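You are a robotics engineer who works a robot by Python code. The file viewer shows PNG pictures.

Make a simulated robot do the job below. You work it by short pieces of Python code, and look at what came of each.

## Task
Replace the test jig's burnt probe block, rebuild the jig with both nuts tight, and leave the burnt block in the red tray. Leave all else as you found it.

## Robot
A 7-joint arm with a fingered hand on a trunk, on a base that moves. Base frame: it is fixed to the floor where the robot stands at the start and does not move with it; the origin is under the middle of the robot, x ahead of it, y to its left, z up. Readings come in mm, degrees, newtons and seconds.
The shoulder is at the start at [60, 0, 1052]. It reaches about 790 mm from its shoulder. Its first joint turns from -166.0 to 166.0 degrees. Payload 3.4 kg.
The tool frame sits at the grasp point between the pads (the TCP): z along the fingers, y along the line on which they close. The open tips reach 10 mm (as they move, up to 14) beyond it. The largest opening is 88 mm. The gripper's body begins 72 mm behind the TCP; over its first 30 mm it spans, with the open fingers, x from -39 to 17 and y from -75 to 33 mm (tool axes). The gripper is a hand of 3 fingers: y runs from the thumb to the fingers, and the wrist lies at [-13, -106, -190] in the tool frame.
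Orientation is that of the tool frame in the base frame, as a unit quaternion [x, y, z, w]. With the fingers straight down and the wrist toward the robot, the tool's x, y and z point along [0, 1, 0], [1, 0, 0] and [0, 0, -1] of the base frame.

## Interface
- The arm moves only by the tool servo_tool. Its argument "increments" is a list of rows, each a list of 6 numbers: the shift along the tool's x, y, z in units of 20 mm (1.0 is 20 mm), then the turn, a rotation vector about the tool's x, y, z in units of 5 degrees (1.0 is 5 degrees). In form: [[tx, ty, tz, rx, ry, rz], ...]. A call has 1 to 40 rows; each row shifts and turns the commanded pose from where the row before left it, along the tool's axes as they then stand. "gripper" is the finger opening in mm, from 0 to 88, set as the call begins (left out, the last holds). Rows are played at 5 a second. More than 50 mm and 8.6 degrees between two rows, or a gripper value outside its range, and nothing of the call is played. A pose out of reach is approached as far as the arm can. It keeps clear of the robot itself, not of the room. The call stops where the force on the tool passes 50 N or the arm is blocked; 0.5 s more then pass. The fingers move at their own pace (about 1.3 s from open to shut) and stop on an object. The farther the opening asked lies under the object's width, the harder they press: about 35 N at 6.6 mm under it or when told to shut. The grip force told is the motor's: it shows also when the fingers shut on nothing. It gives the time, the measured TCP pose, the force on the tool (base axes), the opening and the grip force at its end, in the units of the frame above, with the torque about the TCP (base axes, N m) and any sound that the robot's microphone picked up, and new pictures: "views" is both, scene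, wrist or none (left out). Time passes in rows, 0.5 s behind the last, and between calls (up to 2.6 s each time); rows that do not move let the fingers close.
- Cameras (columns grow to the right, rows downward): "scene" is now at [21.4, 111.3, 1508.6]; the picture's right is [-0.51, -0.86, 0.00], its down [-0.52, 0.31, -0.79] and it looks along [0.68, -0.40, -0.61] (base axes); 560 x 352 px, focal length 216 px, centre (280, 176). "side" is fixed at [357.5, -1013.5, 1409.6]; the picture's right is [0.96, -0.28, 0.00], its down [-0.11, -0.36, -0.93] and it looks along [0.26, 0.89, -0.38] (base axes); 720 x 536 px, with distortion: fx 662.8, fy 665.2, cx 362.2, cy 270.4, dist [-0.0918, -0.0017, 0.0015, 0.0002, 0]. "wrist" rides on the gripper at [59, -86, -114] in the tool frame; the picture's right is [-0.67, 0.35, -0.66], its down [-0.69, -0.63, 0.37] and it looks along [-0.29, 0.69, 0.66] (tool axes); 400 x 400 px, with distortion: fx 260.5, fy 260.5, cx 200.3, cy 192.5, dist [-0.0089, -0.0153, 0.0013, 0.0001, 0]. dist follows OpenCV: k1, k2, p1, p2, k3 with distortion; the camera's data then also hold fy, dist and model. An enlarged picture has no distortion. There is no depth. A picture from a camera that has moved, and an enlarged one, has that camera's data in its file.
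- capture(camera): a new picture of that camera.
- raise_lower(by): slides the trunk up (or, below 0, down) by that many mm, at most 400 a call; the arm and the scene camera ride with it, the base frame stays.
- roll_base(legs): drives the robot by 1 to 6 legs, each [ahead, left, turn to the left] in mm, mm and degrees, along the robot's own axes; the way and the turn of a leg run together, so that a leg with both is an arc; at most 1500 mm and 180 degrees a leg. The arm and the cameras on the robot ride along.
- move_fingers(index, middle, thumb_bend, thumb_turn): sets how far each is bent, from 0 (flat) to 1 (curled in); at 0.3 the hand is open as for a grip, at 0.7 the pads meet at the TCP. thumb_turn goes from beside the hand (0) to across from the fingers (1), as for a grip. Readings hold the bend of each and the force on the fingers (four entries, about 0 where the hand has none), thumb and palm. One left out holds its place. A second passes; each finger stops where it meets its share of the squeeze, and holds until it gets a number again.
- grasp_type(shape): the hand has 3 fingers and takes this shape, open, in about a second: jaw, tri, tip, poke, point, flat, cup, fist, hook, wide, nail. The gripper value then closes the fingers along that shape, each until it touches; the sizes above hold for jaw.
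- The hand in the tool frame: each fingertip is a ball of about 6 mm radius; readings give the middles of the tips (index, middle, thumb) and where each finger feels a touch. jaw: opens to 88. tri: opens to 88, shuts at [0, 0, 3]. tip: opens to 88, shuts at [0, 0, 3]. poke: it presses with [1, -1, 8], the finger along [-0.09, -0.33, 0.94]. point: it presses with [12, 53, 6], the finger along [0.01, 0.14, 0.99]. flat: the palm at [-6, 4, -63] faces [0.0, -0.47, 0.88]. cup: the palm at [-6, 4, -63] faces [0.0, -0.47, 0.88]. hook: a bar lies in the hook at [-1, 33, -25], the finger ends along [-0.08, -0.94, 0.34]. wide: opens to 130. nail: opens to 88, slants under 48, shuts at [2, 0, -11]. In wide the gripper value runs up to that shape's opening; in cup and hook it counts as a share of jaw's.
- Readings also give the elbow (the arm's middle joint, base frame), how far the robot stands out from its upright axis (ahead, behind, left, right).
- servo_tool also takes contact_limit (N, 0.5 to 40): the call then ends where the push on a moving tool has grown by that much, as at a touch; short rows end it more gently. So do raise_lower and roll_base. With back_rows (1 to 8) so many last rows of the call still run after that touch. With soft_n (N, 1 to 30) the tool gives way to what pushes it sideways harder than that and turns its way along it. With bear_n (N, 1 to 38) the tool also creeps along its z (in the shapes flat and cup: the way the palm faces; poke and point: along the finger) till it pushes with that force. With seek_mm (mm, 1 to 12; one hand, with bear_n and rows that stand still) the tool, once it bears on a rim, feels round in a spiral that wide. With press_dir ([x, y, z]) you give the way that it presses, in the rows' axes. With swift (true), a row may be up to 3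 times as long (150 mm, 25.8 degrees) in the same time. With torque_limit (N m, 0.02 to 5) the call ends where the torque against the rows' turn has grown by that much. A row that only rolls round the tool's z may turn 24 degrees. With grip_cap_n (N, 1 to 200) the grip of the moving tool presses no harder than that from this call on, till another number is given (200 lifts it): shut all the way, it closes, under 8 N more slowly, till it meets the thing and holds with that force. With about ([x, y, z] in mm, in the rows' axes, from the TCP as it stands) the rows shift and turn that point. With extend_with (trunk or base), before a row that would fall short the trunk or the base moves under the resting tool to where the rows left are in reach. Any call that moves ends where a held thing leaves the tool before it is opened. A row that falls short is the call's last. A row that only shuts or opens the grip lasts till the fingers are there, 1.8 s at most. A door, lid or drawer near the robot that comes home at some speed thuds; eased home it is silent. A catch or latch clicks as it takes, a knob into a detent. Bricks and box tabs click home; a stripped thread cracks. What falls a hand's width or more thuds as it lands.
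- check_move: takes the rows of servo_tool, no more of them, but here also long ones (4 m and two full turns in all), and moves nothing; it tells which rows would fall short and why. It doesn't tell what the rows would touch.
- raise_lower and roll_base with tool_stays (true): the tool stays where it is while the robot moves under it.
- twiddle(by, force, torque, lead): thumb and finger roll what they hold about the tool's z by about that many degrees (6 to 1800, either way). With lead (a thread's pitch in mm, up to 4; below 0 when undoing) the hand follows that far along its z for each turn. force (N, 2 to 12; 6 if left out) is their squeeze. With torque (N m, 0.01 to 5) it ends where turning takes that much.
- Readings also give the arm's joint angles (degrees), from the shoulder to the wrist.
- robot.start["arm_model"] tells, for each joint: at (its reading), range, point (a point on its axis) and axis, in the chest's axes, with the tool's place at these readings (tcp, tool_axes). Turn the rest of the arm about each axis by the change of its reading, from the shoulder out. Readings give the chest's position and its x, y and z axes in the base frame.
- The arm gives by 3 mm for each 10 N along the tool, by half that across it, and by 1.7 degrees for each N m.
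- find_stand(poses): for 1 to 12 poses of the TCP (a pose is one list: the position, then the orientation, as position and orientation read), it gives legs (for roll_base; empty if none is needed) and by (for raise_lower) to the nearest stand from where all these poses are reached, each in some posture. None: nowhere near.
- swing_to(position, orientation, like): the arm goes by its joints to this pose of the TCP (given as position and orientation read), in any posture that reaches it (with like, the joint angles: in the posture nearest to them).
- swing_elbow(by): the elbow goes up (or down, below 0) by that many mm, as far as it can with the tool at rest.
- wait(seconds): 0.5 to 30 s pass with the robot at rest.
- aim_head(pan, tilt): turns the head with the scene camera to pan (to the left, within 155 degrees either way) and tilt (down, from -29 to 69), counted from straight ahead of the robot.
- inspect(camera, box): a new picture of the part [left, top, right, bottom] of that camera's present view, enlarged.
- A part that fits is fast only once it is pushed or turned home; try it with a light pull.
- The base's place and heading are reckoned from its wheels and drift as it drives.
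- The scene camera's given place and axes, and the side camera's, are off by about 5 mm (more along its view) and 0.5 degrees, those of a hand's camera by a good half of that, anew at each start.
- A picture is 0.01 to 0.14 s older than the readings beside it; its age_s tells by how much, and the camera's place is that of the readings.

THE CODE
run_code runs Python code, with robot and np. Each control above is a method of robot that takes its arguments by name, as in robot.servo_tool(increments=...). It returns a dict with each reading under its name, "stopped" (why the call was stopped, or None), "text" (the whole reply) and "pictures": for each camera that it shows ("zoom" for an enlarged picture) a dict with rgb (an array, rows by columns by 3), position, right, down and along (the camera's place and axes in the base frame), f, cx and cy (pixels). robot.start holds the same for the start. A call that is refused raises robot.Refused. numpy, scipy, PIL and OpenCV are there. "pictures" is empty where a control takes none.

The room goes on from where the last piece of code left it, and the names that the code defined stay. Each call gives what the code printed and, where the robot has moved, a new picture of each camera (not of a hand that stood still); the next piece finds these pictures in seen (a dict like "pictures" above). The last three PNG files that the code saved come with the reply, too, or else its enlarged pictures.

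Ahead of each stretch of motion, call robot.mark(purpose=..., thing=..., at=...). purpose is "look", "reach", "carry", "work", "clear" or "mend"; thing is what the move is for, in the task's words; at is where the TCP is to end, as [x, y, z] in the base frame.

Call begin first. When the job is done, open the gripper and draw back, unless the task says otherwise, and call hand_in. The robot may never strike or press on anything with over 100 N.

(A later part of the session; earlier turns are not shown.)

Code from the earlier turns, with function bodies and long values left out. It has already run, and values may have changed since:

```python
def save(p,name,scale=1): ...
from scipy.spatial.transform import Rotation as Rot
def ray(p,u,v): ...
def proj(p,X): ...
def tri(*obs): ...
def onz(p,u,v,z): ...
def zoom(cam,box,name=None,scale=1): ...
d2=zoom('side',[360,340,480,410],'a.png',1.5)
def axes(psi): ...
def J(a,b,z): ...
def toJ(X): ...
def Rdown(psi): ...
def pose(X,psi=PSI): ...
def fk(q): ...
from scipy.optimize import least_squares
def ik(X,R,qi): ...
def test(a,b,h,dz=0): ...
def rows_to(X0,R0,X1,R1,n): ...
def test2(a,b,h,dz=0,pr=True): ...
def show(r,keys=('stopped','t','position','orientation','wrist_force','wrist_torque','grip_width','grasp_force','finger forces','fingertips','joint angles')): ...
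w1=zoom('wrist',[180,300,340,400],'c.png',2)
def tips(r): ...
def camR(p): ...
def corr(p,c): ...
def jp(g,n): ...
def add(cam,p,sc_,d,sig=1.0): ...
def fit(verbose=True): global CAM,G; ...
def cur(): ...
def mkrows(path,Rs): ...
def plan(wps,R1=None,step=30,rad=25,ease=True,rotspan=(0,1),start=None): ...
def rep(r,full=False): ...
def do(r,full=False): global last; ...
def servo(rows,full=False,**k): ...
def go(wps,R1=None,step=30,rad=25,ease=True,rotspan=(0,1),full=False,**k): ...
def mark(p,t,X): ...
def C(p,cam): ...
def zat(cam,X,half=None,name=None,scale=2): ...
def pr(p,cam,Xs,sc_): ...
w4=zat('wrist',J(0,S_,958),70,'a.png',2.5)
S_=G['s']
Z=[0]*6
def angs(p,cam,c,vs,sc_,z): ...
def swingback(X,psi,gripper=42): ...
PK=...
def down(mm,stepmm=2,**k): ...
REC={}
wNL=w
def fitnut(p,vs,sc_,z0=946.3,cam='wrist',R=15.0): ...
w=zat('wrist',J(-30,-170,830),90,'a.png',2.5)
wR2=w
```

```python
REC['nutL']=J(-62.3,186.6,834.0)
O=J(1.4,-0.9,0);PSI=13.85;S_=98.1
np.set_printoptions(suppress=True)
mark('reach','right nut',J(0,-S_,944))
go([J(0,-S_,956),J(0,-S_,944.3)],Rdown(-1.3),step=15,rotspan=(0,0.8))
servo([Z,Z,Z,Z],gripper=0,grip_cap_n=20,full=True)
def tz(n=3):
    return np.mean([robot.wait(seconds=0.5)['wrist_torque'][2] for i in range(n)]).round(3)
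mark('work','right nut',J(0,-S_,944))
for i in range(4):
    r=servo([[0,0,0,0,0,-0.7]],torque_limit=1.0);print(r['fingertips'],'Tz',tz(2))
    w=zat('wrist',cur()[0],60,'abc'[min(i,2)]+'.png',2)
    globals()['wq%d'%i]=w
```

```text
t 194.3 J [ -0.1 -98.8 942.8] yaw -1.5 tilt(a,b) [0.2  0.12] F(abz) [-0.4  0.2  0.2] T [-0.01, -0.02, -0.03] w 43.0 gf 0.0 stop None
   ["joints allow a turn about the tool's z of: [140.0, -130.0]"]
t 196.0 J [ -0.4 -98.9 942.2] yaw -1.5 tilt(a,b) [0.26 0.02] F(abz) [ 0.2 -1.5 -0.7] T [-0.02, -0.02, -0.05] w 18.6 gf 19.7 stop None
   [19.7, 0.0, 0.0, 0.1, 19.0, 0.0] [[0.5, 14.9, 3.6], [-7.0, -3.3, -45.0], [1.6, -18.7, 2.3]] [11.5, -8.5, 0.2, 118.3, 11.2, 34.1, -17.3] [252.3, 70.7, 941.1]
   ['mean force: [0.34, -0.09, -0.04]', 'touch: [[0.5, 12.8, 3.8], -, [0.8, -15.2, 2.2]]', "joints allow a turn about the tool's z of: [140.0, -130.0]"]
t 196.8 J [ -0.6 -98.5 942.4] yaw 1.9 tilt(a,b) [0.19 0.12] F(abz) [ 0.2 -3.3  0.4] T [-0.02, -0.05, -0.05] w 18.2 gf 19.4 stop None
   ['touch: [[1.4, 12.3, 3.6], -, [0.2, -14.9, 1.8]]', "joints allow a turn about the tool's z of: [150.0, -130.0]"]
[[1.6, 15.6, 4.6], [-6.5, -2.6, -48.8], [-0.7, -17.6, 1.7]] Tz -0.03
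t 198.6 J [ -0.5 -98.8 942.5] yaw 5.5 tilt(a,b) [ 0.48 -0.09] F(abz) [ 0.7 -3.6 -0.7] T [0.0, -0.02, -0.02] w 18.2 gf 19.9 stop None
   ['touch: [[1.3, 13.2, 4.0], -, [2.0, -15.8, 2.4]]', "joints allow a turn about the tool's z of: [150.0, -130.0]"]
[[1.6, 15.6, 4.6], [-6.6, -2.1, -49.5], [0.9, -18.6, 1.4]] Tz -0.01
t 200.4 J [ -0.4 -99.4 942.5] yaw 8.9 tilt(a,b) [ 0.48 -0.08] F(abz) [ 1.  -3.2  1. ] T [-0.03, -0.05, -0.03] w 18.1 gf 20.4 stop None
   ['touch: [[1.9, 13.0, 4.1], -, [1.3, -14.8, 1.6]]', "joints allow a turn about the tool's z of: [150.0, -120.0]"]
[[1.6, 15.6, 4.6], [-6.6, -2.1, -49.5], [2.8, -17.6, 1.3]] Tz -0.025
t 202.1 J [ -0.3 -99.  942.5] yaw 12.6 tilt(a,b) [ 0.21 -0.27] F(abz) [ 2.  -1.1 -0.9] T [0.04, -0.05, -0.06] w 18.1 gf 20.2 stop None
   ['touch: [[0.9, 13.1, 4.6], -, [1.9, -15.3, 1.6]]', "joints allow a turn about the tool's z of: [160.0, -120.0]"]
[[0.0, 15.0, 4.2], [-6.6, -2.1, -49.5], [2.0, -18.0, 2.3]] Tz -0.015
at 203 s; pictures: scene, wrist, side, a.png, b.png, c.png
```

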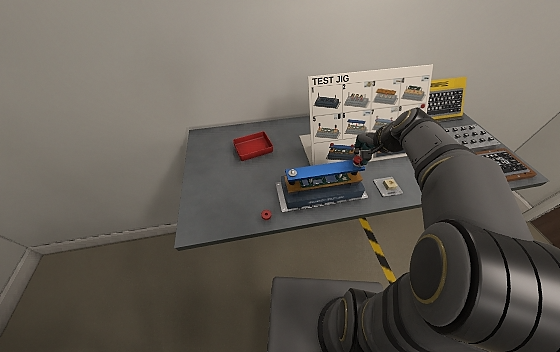

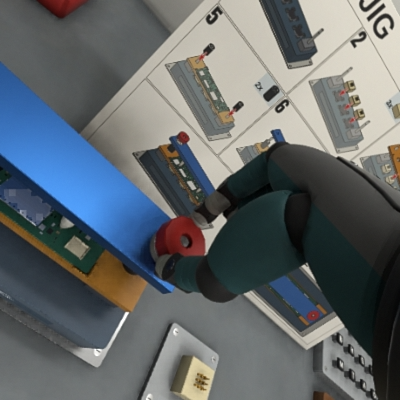

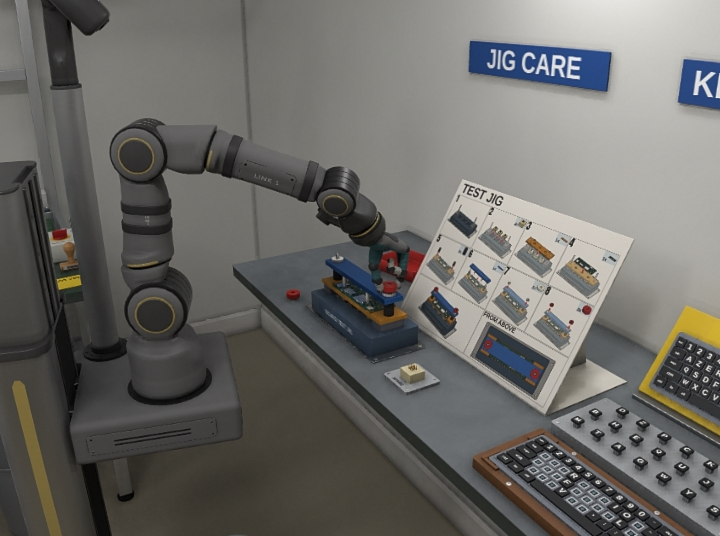

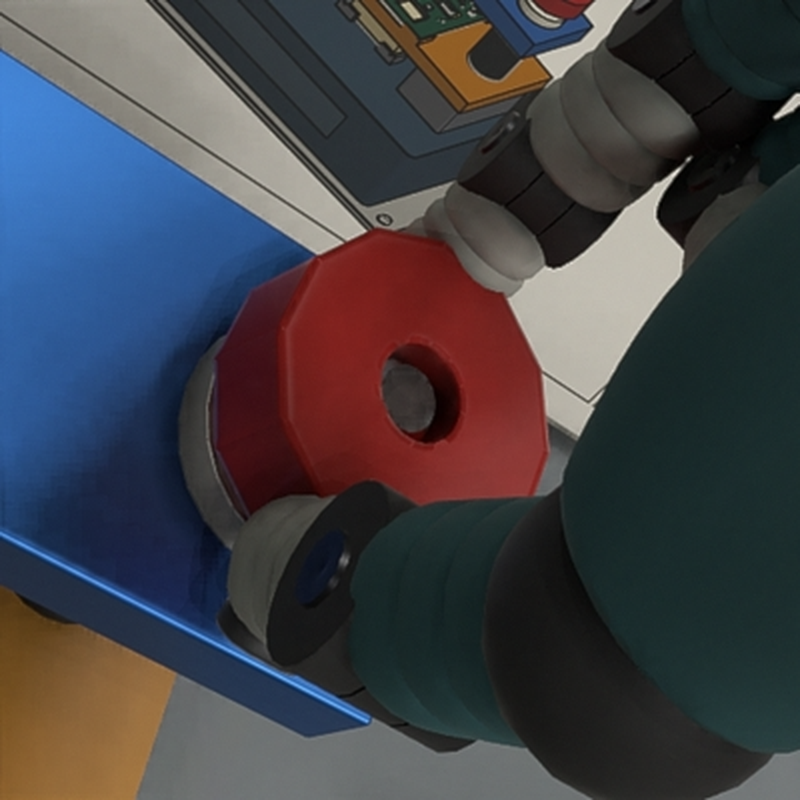

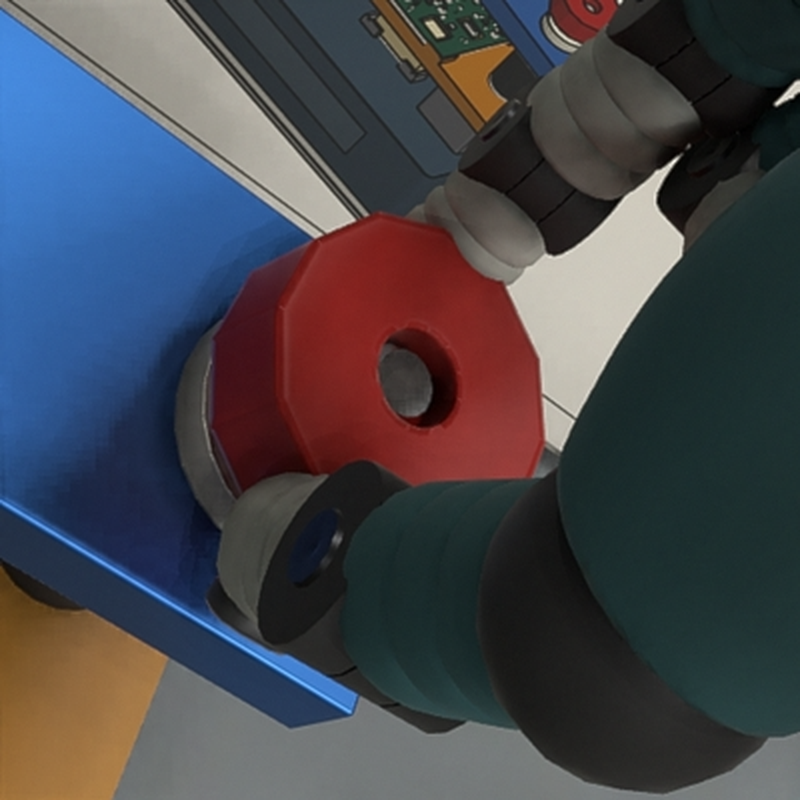

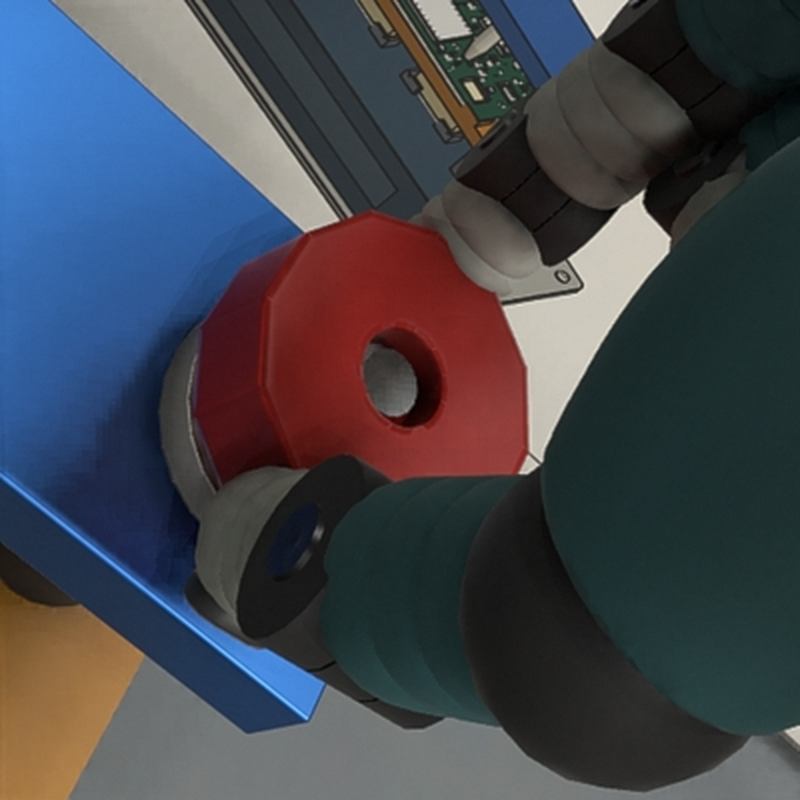

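```python
mark('work','right nut',J(0,-S_,953))
r=robot.twiddle(by=-1800,lead=-1.25,force=6);do(r,True)
d=zat('side',J(0,-S_,945),None,'b.png',1.5);w=zat('wrist',cur()[0],60,'a.png',2)
```

```text
t 276.8 J [ -1.4 -95.8 950.3] yaw 112.3 tilt(a,b) [ 0.8  -0.04] F(abz) [ 0.2 -0.3 -0.6] T [0.0, 0.02, 0.02] w 27.4 gf 0.1 stop None
   [0.2, 0.1, 0.1, 0.0, 0.3, 0.0] [[0.5, 19.5, 3.7], [-6.6, -2.1, -49.5], [0.6, -20.3, 1.8]] [12.1, 29.6, -7.9, 69.2, 32.1, 105.6, -130.4] [252.8, 69.9, 942.8]
   ['mean force: [-1.15, 0.16, -0.31]', 'touch: [-, -, [0.0, -13.9, 2.2]]', 'fingers rolled: -1000.0', 'strokes: 7']
at 277 s; pictures: scene, wrist, side, b.png, a.png
```

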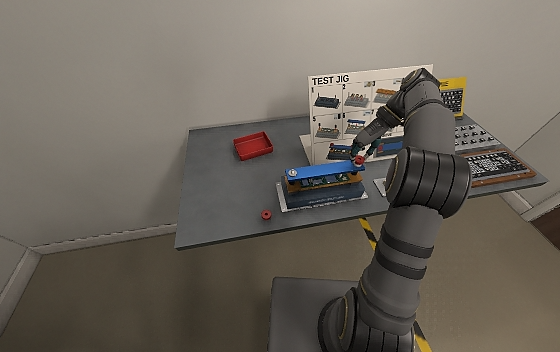

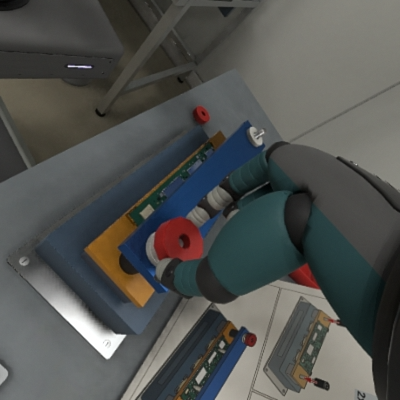

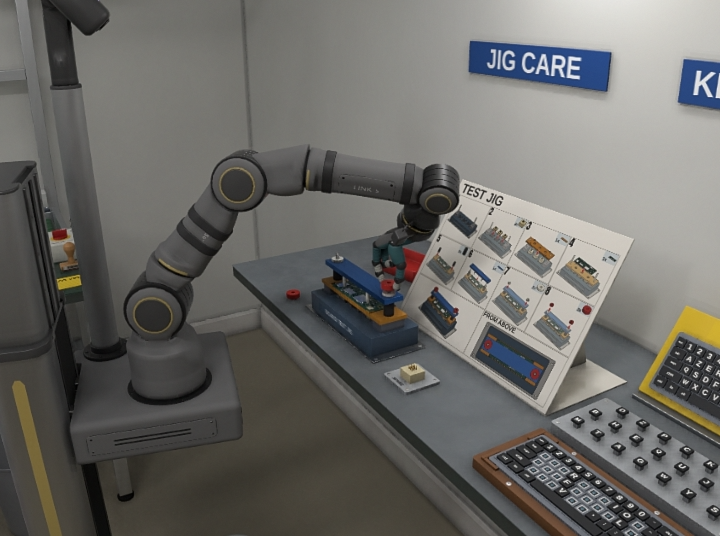

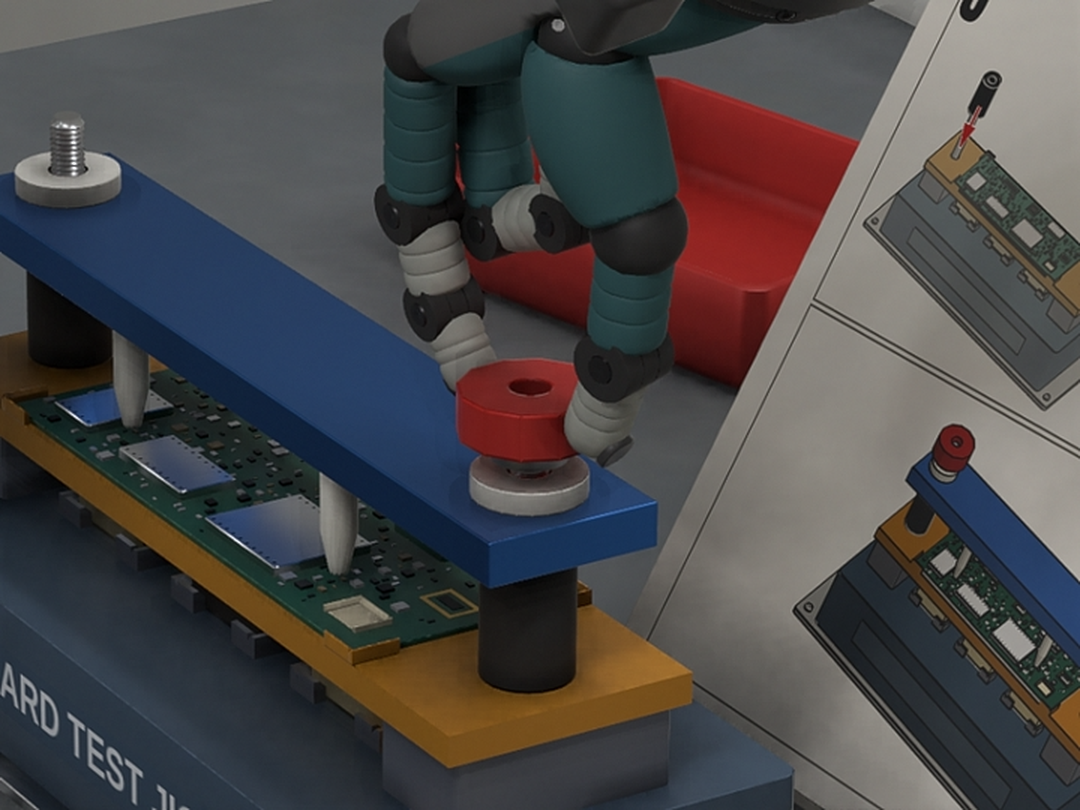

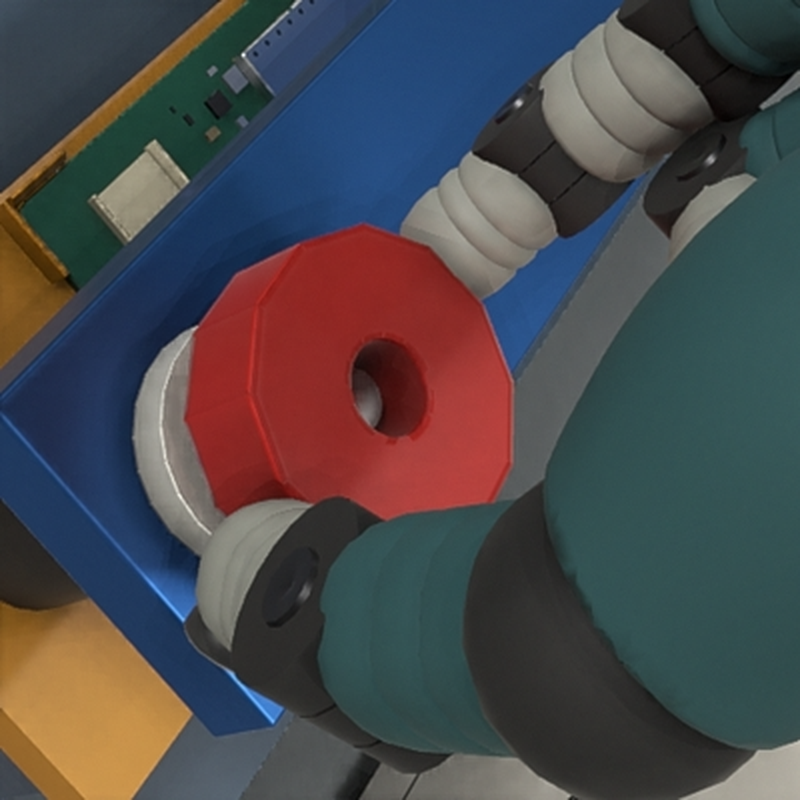

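```python
def swingback(X,psi,gripper=42):
    X0,R0=cur();R1=Rdown(psi)
    M=R0.as_matrix();y0=np.degrees(np.arctan2(M[1,1],M[0,1]))
    ang=y0-psi;m=max(1,int(np.ceil(abs(ang)/20)))
    Rm=R0*Rot.from_rotvec([0,0,np.radians(ang)])
    rows=[Z]+[[0,0,0,0,0,ang/m/5]]*m+mkrows([X0,np.array(X)],[Rm,R1])
    return servo(rows,gripper=gripper)
swingback(J(0,-S_,949.3),-20)
r=robot.twiddle(by=-1800,lead=-1.25,force=6);do(r,True)
d=zat('side',J(0,-S_,945),None,'b.png',1.5);w=zat('wrist',cur()[0],60,'a.png',2)
```

```text
t 279.5 J [ -0.1 -98.6 947.6] yaw -20.0 tilt(a,b) [ 0.15 -0.07] F(abz) [ 0.9  0.3 -0.1] T [0.01, -0.01, -0.01] w 41.5 gf 0.0 stop None
   ["joints allow a turn about the tool's z of: [120.0, -150.0]"]
t 328.8 J [ -1.3 -98.8 957.2] yaw 109.6 tilt(a,b) [ 0.11 -0.12] F(abz) [ 0.4  0.6 -1.1] T [0.0, -0.03, 0.0] w 24.7 gf 6.4 stop it has come off its thread and is still held
   [4.9, 0.0, 0.0, 0.0, 5.0, 0.0] [[-0.3, 19.2, 3.0], [-6.7, -1.8, -48.7], [0.9, -16.8, 2.9]] [11.5, 29.5, -9.4, 68.4, 33.4, 106.4, -127.9] [252.8, 69.9, 942.8]
   ['touch: [[-0.1, 15.5, 3.2], -, [-0.7, -12.5, 3.4]]', 'fingers rolled: -670.0', 'strokes: 5', 'stopped: it has come off its thread and is still held']
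at 329 s; pictures: scene, wrist, side, b.png, a.png
```

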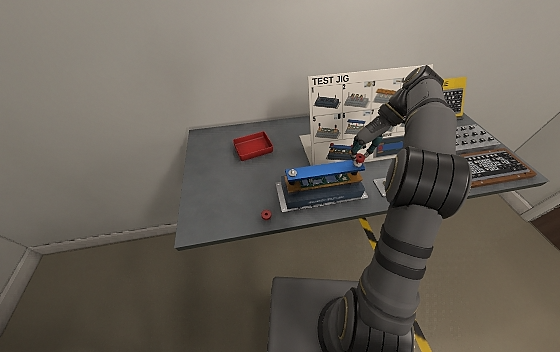

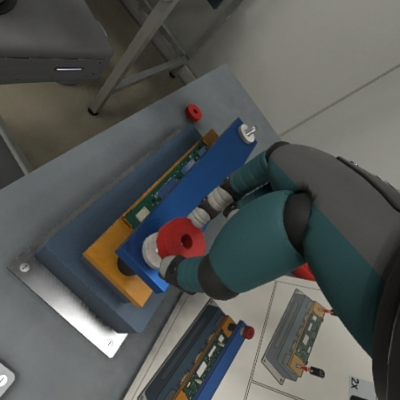

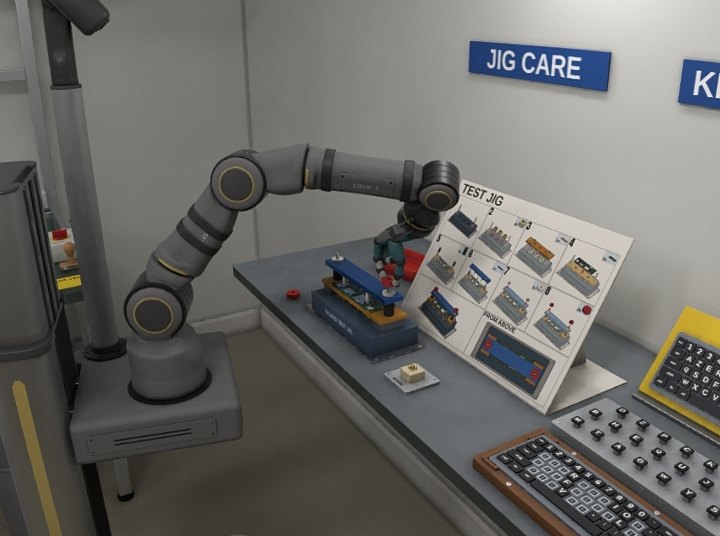

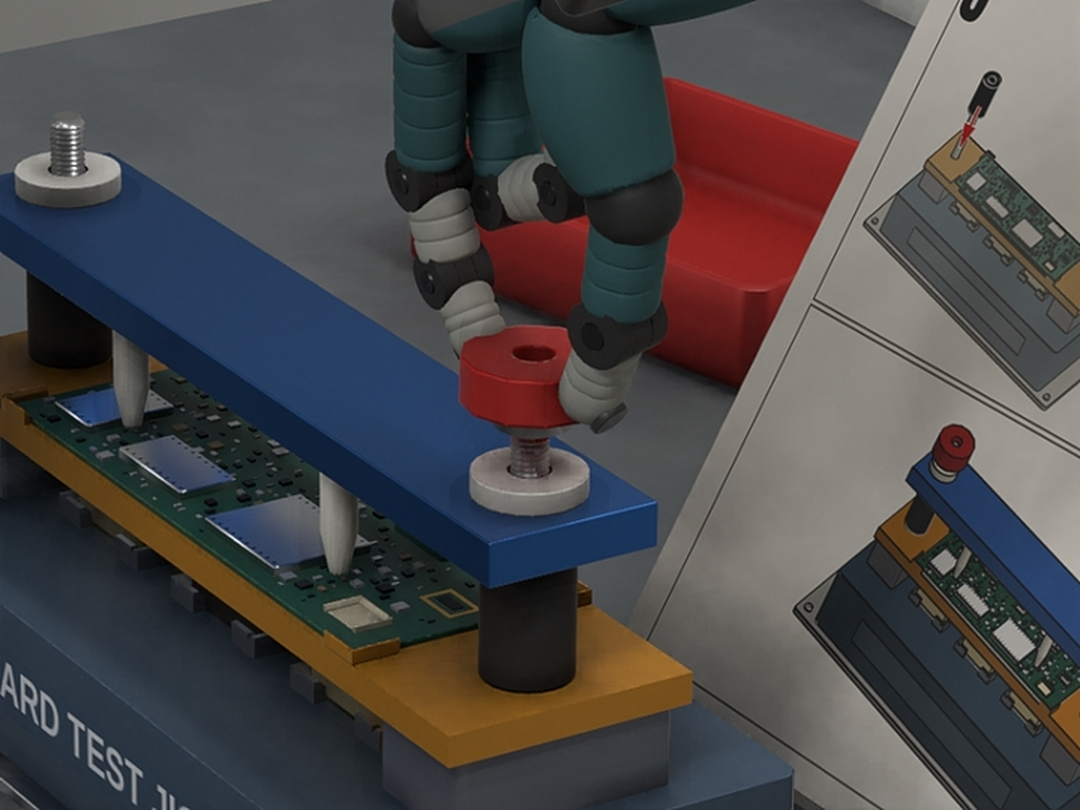

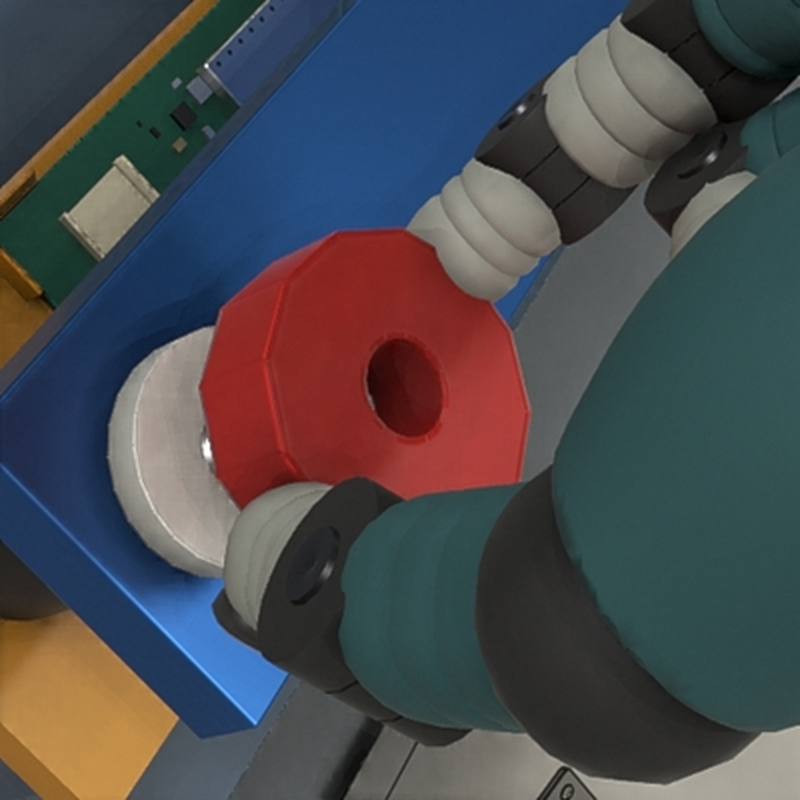

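```python
ZT=820.
print('card foot',toJ(onz(C(w1,'wrist'),388/2,440/2,ZT)),toJ(onz(C(d2,'side'),1000/1.5,312/1.5,ZT)))
for k,(a,b) in {'spFL':((686,921),(361,338)),'spBL':((756,726),(494,297)),'spBR':((864,806),(582,367)),'spFR':((806,997),(449,407)),'sFL':((521,943),(258,392)),'sBR':((868,749),(670,448)),'spFLb':((635,903),(361,413))}.items():
    X,e=tri((C(wR2,'wrist'),a[0]/2.5,a[1]/2.5),(C(d2,'side'),b[0]/1.5,b[1]/1.5));print(k,toJ(X),e)
print('edge',toJ(onz(C(d2,'side'),0,487/1.5,ZT)))
```

```text
card foot [ 87.9  -6.8 820. ] [  88.5 -229.7  820. ]
spFL [ -47.8 -208.   844.4] [1.4, 1.4]
spBL [ -17.3 -207.7  844.2] [1.3, 1.3]
spBR [ -17.6 -237.   843.9] [1.3, 1.3]
spFR [ -47.6 -236.9  844.3] [1.4, 1.4]
sFL [ -59.6 -190.7  827.2] [1.2, 1.2]
sBR [  -3.9 -247.   827.4] [1.4, 1.4]
spFLb [ -47.  -207.9  827.9] [1.6, 1.6]
edge [-114.6 -185.   820. ]
at 329 s; pictures: none, as the robot has not moved
```

```python
PK.update(nutR=(44,-200),washR=(-35,-295),spacR=(35,-295))
X,R=cur()
mark('carry','right nut',J(*PK['nutR'],834))
servo(plan([X+[0,0,14]],R,step=12),gripper=0,grip_cap_n=8)
rows=plan([J(8,-135,978),J(*PK['nutR'],940),J(*PK['nutR'],842)],rotspan=(0,0.8),rad=40)
print(len(rows),robot.check_move(increments=rows)['text'])
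servo(rows,full=True)
down(14,1.5,contact_limit=2,full=True)
d=zat('side',cur()[0],None,'b.png',1.5)
```

```text
t 329.5 J [   0.7 -100.2  969.5] yaw 109.7 tilt(a,b) [ 0.11 -0.12] F(abz) [0.2 0.6 0.7] T [0.0, -0.01, 0.0] w 24.2 gf 8.2 stop None
   ['touch: [[1.0, 15.7, 3.2], -, [-0.4, -13.1, 1.8]]', "joints allow a turn about the tool's z of: [250.0, -10.0]"]
26 every row is in reach
fingertips at the last pose, as now bent (base frame): [[796.0, -61.0, 840.0], [778.0, -73.0, 892.0], [761.0, -69.0, 841.0]]
t 335.1 J [  41.8 -199.3  842.8] yaw 13.9 tilt(a,b) [ 0.23 -0.11] F(abz) [-0.2 -0.3 -0.2] T [0.0, 0.01, 0.04] w 23.6 gf 8.1 stop None
   [7.0, 0.0, 0.0, 0.0, 7.0, 0.1] [[0.0, 17.7, 2.9], [-6.7, -1.8, -48.7], [1.4, -17.9, 3.0]] [9.6, 21.7, -18.3, 102.4, 52.4, 37.6, -76.5] [252.7, 69.9, 942.8]
   ['touch: [[0.5, 15.2, 2.4], -, [1.6, -13.4, 2.9]]', "joints allow a turn about the tool's z of: [160.0, -100.0]"]
t 337.2 J [  42.6 -200.   835.3] yaw 13.8 tilt(a,b) [ 0.23 -0.11] F(abz) [ 0.4 -0.8  0.6] T [-0.02, -0.01, -0.02] w 24.3 gf 8.1 stop stopped in row 8: the force on the tool changed by as much as was asked; the commanded pose now lies on the row's line, as far along as the tool got
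   [7.9, 0.0, 0.1, 0.0, 7.6, 0.0] [[0.0, 17.7, 2.9], [-6.7, -1.8, -48.7], [0.8, -17.1, 2.5]] [7.3, 22.9, -21.2, 102.7, 55.3, 37.8, -78.8] [252.7, 69.9, 942.5]
   ['touch: [[-0.1, 14.6, 3.3], -, [0.1, -12.9, 2.3]]', "joints allow a turn about the tool's z of: [160.0, -100.0]", "stopped in row 8: the force on the tool changed by as much as was asked; the commanded pose now lies on the row's line, as far along as the tool got"]
at 337 s; pictures: scene, wrist, side, b.png
```

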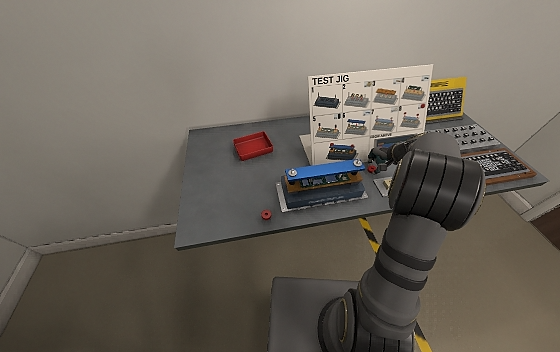

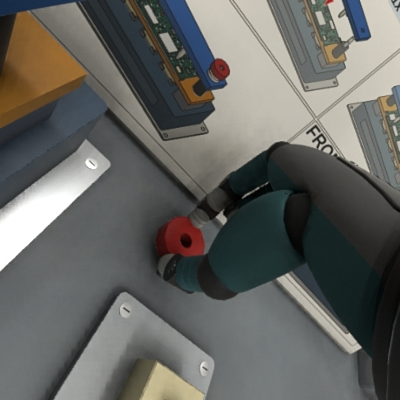

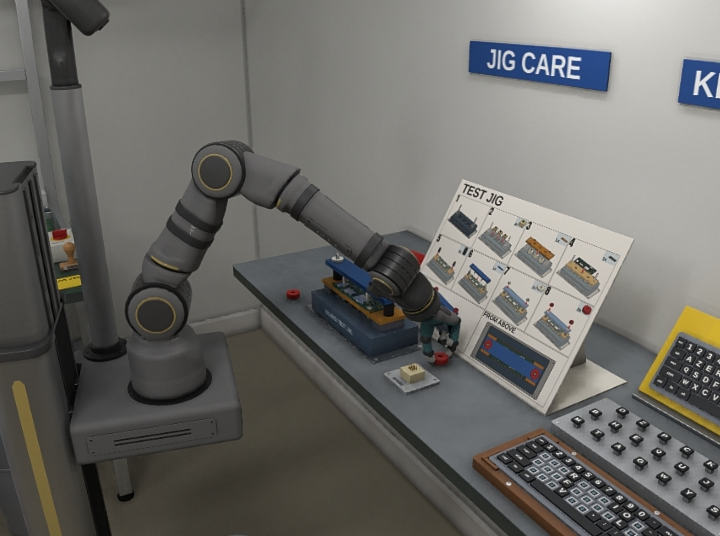

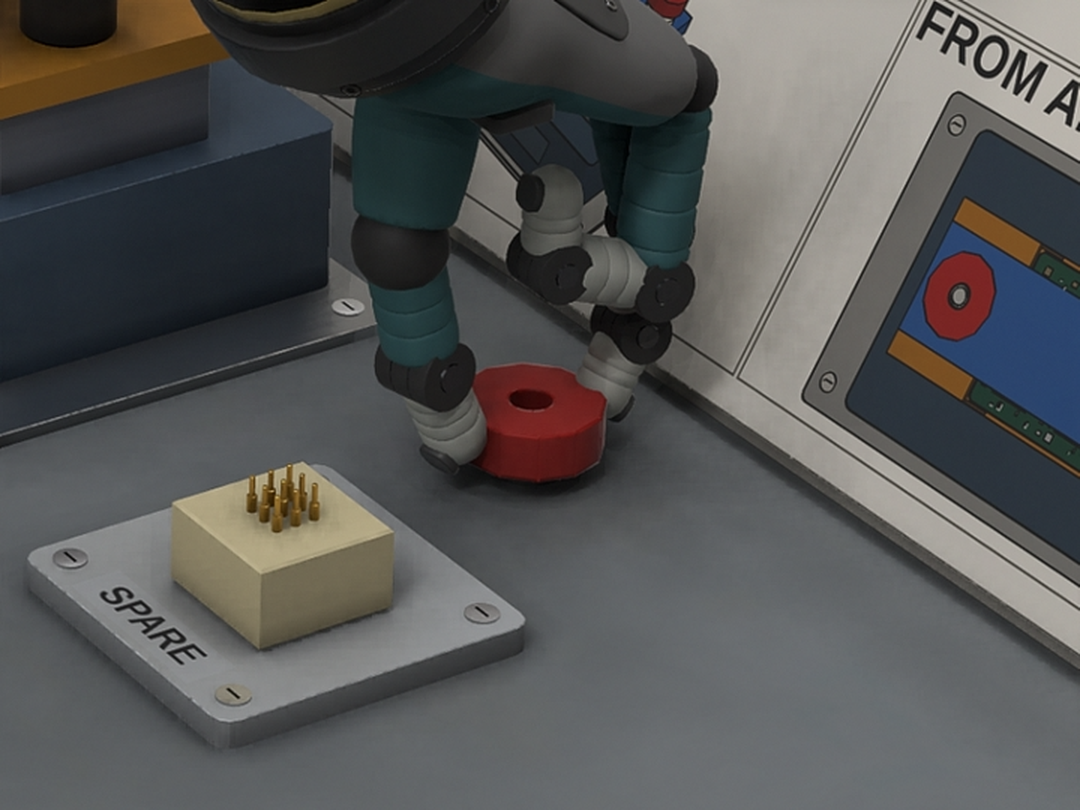

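```python
mark('clear','right nut',J(40,-195,900))
servo([Z,Z],gripper=42)
wNR=zat('wrist',cur()[0],60,'c.png',2);REC['nutR_tcp']=cur()[0]
mark('reach','right washer',J(0,-S_,930))
go([J(42,-200,930),J(10,-130,975)],rad=50,step=40)
do(robot.grasp_type(shape='nail'),True)
go([J(0,-S_,972),J(0,-S_,955)],gripper=34,step=15,full=True)
d=zat('side',J(0,-S_,950),None,'b.png',1.5);w=zat('wrist',J(0,-S_,945),70,'a.png',2.5)
```

```text
t 338.7 J [  42.4 -199.7  835.2] yaw 13.9 tilt(a,b) [ 0.23 -0.11] F(abz) [-0.   0.3 -0.1] T [0.02, 0.02, 0.0] w 41.6 gf 0.1 stop None
   ['mean force: [-0.07, -0.12, 0.38]', "joints allow a turn about the tool's z of: [160.0, -100.0]"]
t 340.7 J [  10.4 -129.6  975.9] yaw 13.9 tilt(a,b) [-0.03  0.41] F(abz) [ 0.6 -0.2  0.2] T [0.03, 0.0, 0.0] w 41.7 gf 0.0 stop None
   ["joints allow a turn about the tool's z of: [150.0, -90.0]"]
t 341.6 J [  10.4 -129.6  975.7] yaw 13.9 tilt(a,b) [-0.12  0.34] F(abz) [-0.7 -0.1  0.3] T [0.02, -0.02, 0.0] w 87.2 gf 0.0 stop None
   [0.0, 0.0, 0.0, 0.1, 0.0, 0.0] [[-0.5, 49.5, 2.5], [-6.9, -3.9, -40.2], [0.3, -49.3, 1.3]] [-4.5, -1.3, -23.9, 104.4, 26.2, 48.1, -46.1] [252.5, 70.0, 942.5]
t 343.1 J [  -0.4 -101.   955.6] yaw 13.7 tilt(a,b) [-0.18 -0.14] F(abz) [ 0.   0.1 -0.5] T [0.01, 0.02, 0.01] w 37.5 gf 0.2 stop None
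   [0.0, 0.1, 0.0, 0.0, 0.0, 0.0] [[2.0, 22.3, -10.3], [-6.6, -3.0, -39.4], [1.6, -28.3, -11.8]] [-6.3, -6.6, -20.9, 113.5, 22.2, 41.8, -41.8] [252.5, 70.0, 942.5]
   ["joints allow a turn about the tool's z of: [160.0, -110.0]"]
at 343 s; pictures: scene, wrist, side, c.png, b.png, a.png
```

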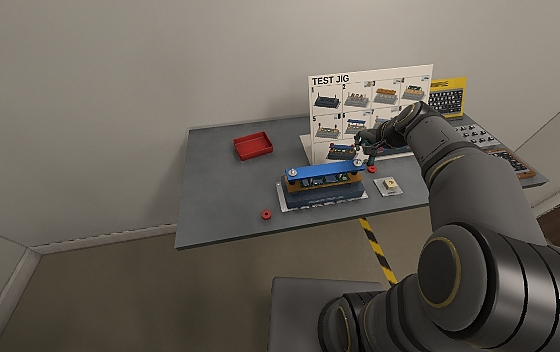

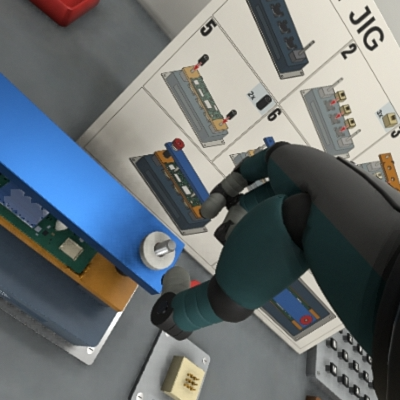

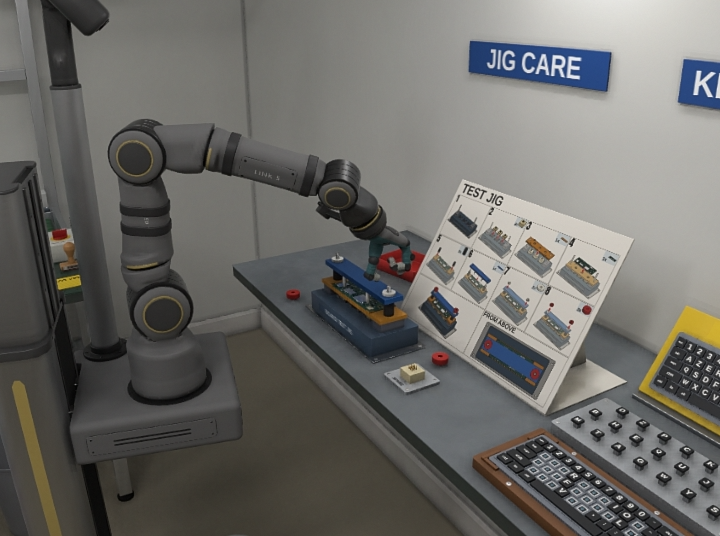

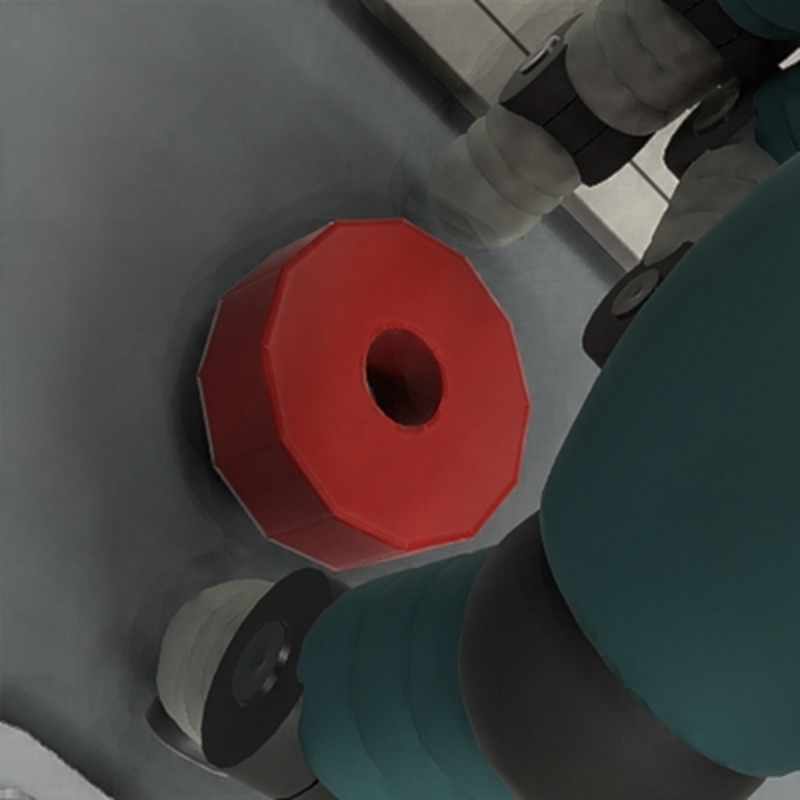

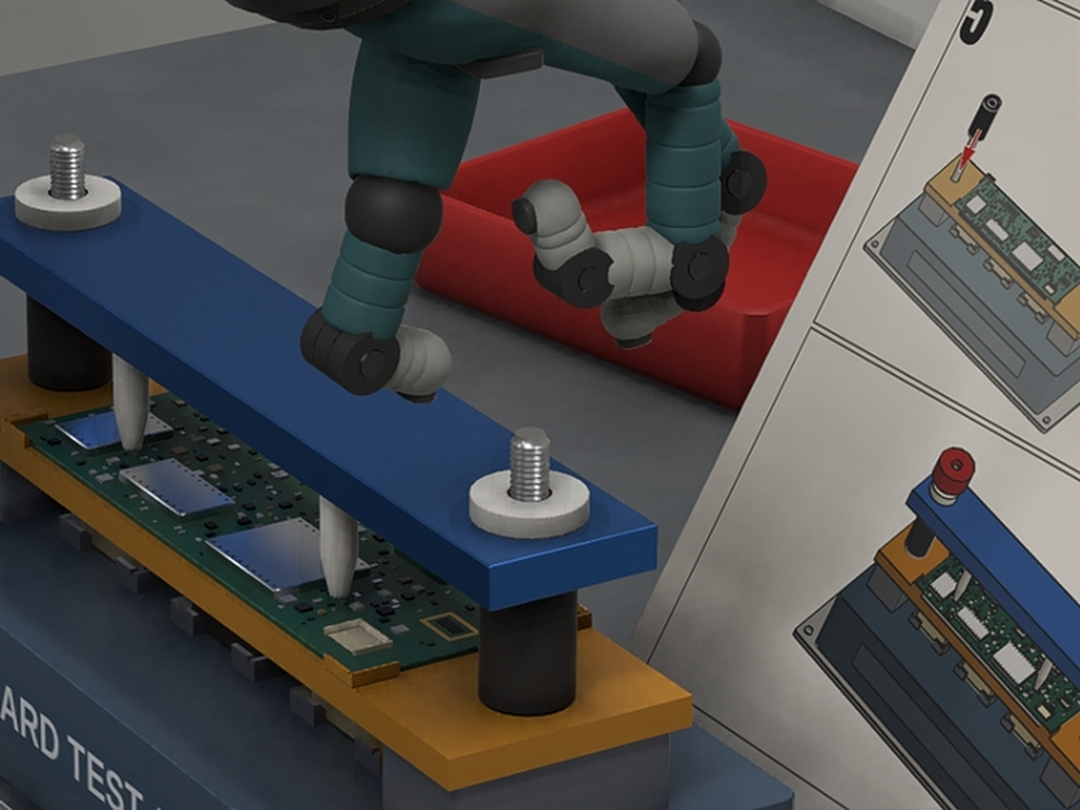

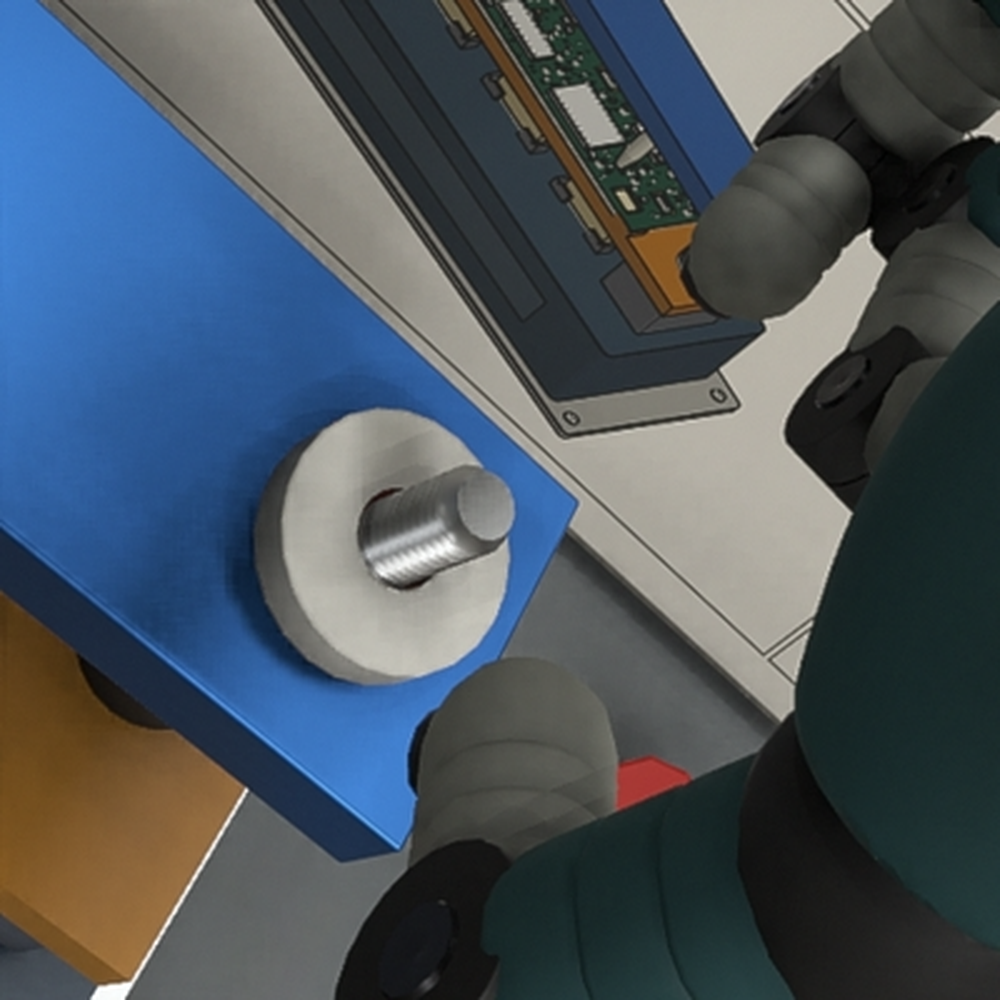

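```python
print('rod',toJ(onz(C(w,'wrist'),487/2.5,507/2.5,944.3)),'washer',toJ(onz(C(w,'wrist'),394/2.5,541/2.5,931)))
print('nutR',fitnut(wNR,[(333,222),(403,219),(467,258),(513,323),(529,404),(517,484),(473,538),(406,547),(335,515),(283,441),(265,348),(284,270)],2,835.4))
# keep track of the commanded pose, so that reading noise is not fed back
CMD=[cur()[0]+J(0,1.3,0)-J(0,0,0),Rdown(PSI)]
def apply_rows(X,R,rows):
    for r_ in rows:
        X=X+R.apply(np.array(r_[:3])*20);R=R*Rot.from_rotvec(np.radians(np.array(r_[3:])*5))
    return X,R
def servo(rows,full=False,g=0.2,sync=False,**k):
    r=do(robot.servo_tool(increments=rows,**k),full)
    X,R=apply_rows(CMD[0],CMD[1],rows);Xm,Rm=cur()
    moved=any(np.any(np.array(x)!=0) for x in rows)
    if r['stopped'] or sync or any(q in k for q in('bear_n','soft_n')):
        d=X-CMD[0]
        if sync: X=Xm
        elif np.linalg.norm(d)>1e-6 and 'bear_n' not in k and 'soft_n' not in k:
            u=d/np.linalg.norm(d);X=X+u*((Xm-X)@u)
        else: X=np.array([X[0],X[1],Xm[2]]) if 'soft_n' not in k and 'seek_mm' not in k else Xm
        if np.degrees((R.inv()*Rm).magnitude())>1.0: R=Rm
    elif moved and np.linalg.norm(r['wrist_force'])<2:
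        X=X+g*(Xm-X);R=R*Rot.from_rotvec(g*(R.inv()*Rm).as_rotvec())
    CMD[0],CMD[1]=X,R
    print('   cmd',toJ(X),'meas-cmd',(toJ(Xm)-toJ(X)).round(1))
    return r
def go(wps,R1=None,step=30,rad=25,ease=True,rotspan=(0,1),full=False,**k):
    return servo(plan(wps,R1,step,rad,ease,rotspan,start=(CMD[0],CMD[1])),full,**k)
def down(mm,stepmm=2,**k):
    n=int(np.ceil(abs(mm)/stepmm));v=CMD[1].inv().apply([0,0,-mm/n])/20
    return servo([[float(v[0]),float(v[1]),float(v[2]),0,0,0]]*n,**k)
def tcp_for(X,psi,off): return np.array(X)-Rdown(psi).apply([off[0],off[1],0])
psw=PSI+35
tw=tcp_for(J(0,-S_,928),psw,(1.8,-1.5))
mark('reach','right washer',tw-[0,0,5])
go([tw+[0,0,12],tw],Rdown(psw),step=15,rotspan=(0,0.8),full=True,gripper=33)
d=zat('side',J(0,-S_,935),None,'b.png',1.5);w=zat('wrist',J(0,-S_,935),60,'a.png',2.5)
```

```text
rod [ -1.1 -97.4 944.3] washer [ -1.5 -96.8 931. ]
free [  43.7 -198.7  835.7] phase 14.1 rms 0.82 | at z0 [  44.1 -198.9  835.4]
nutR [779.09255176 -65.56259375 835.72583025   0.24556551]
t 345.5 J [  3.5 -97.7 926.5] yaw 48.8 tilt(a,b) [-0.06 -0.09] F(abz) [ 0.1  0.6 -0.3] T [-0.02, 0.02, 0.02] w 33.3 gf 0.1 stop None
   [0.0, 0.0, 0.0, 0.0, 0.0, 0.0] [[1.1, 21.6, -11.1], [-7.0, -3.2, -39.3], [0.3, -22.5, -11.9]] [-3.2, 7.7, -26.3, 104.1, 43.7, 63.3, -89.9] [252.6, 69.9, 942.5]
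   ["joints allow a turn about the tool's z of: [50.0, -90.0]"]
   cmd [  2.5 -98.5 927.7] meas-cmd [ 1.   0.8 -1.2]
at 345 s; pictures: scene, wrist, side, b.png, a.png
```

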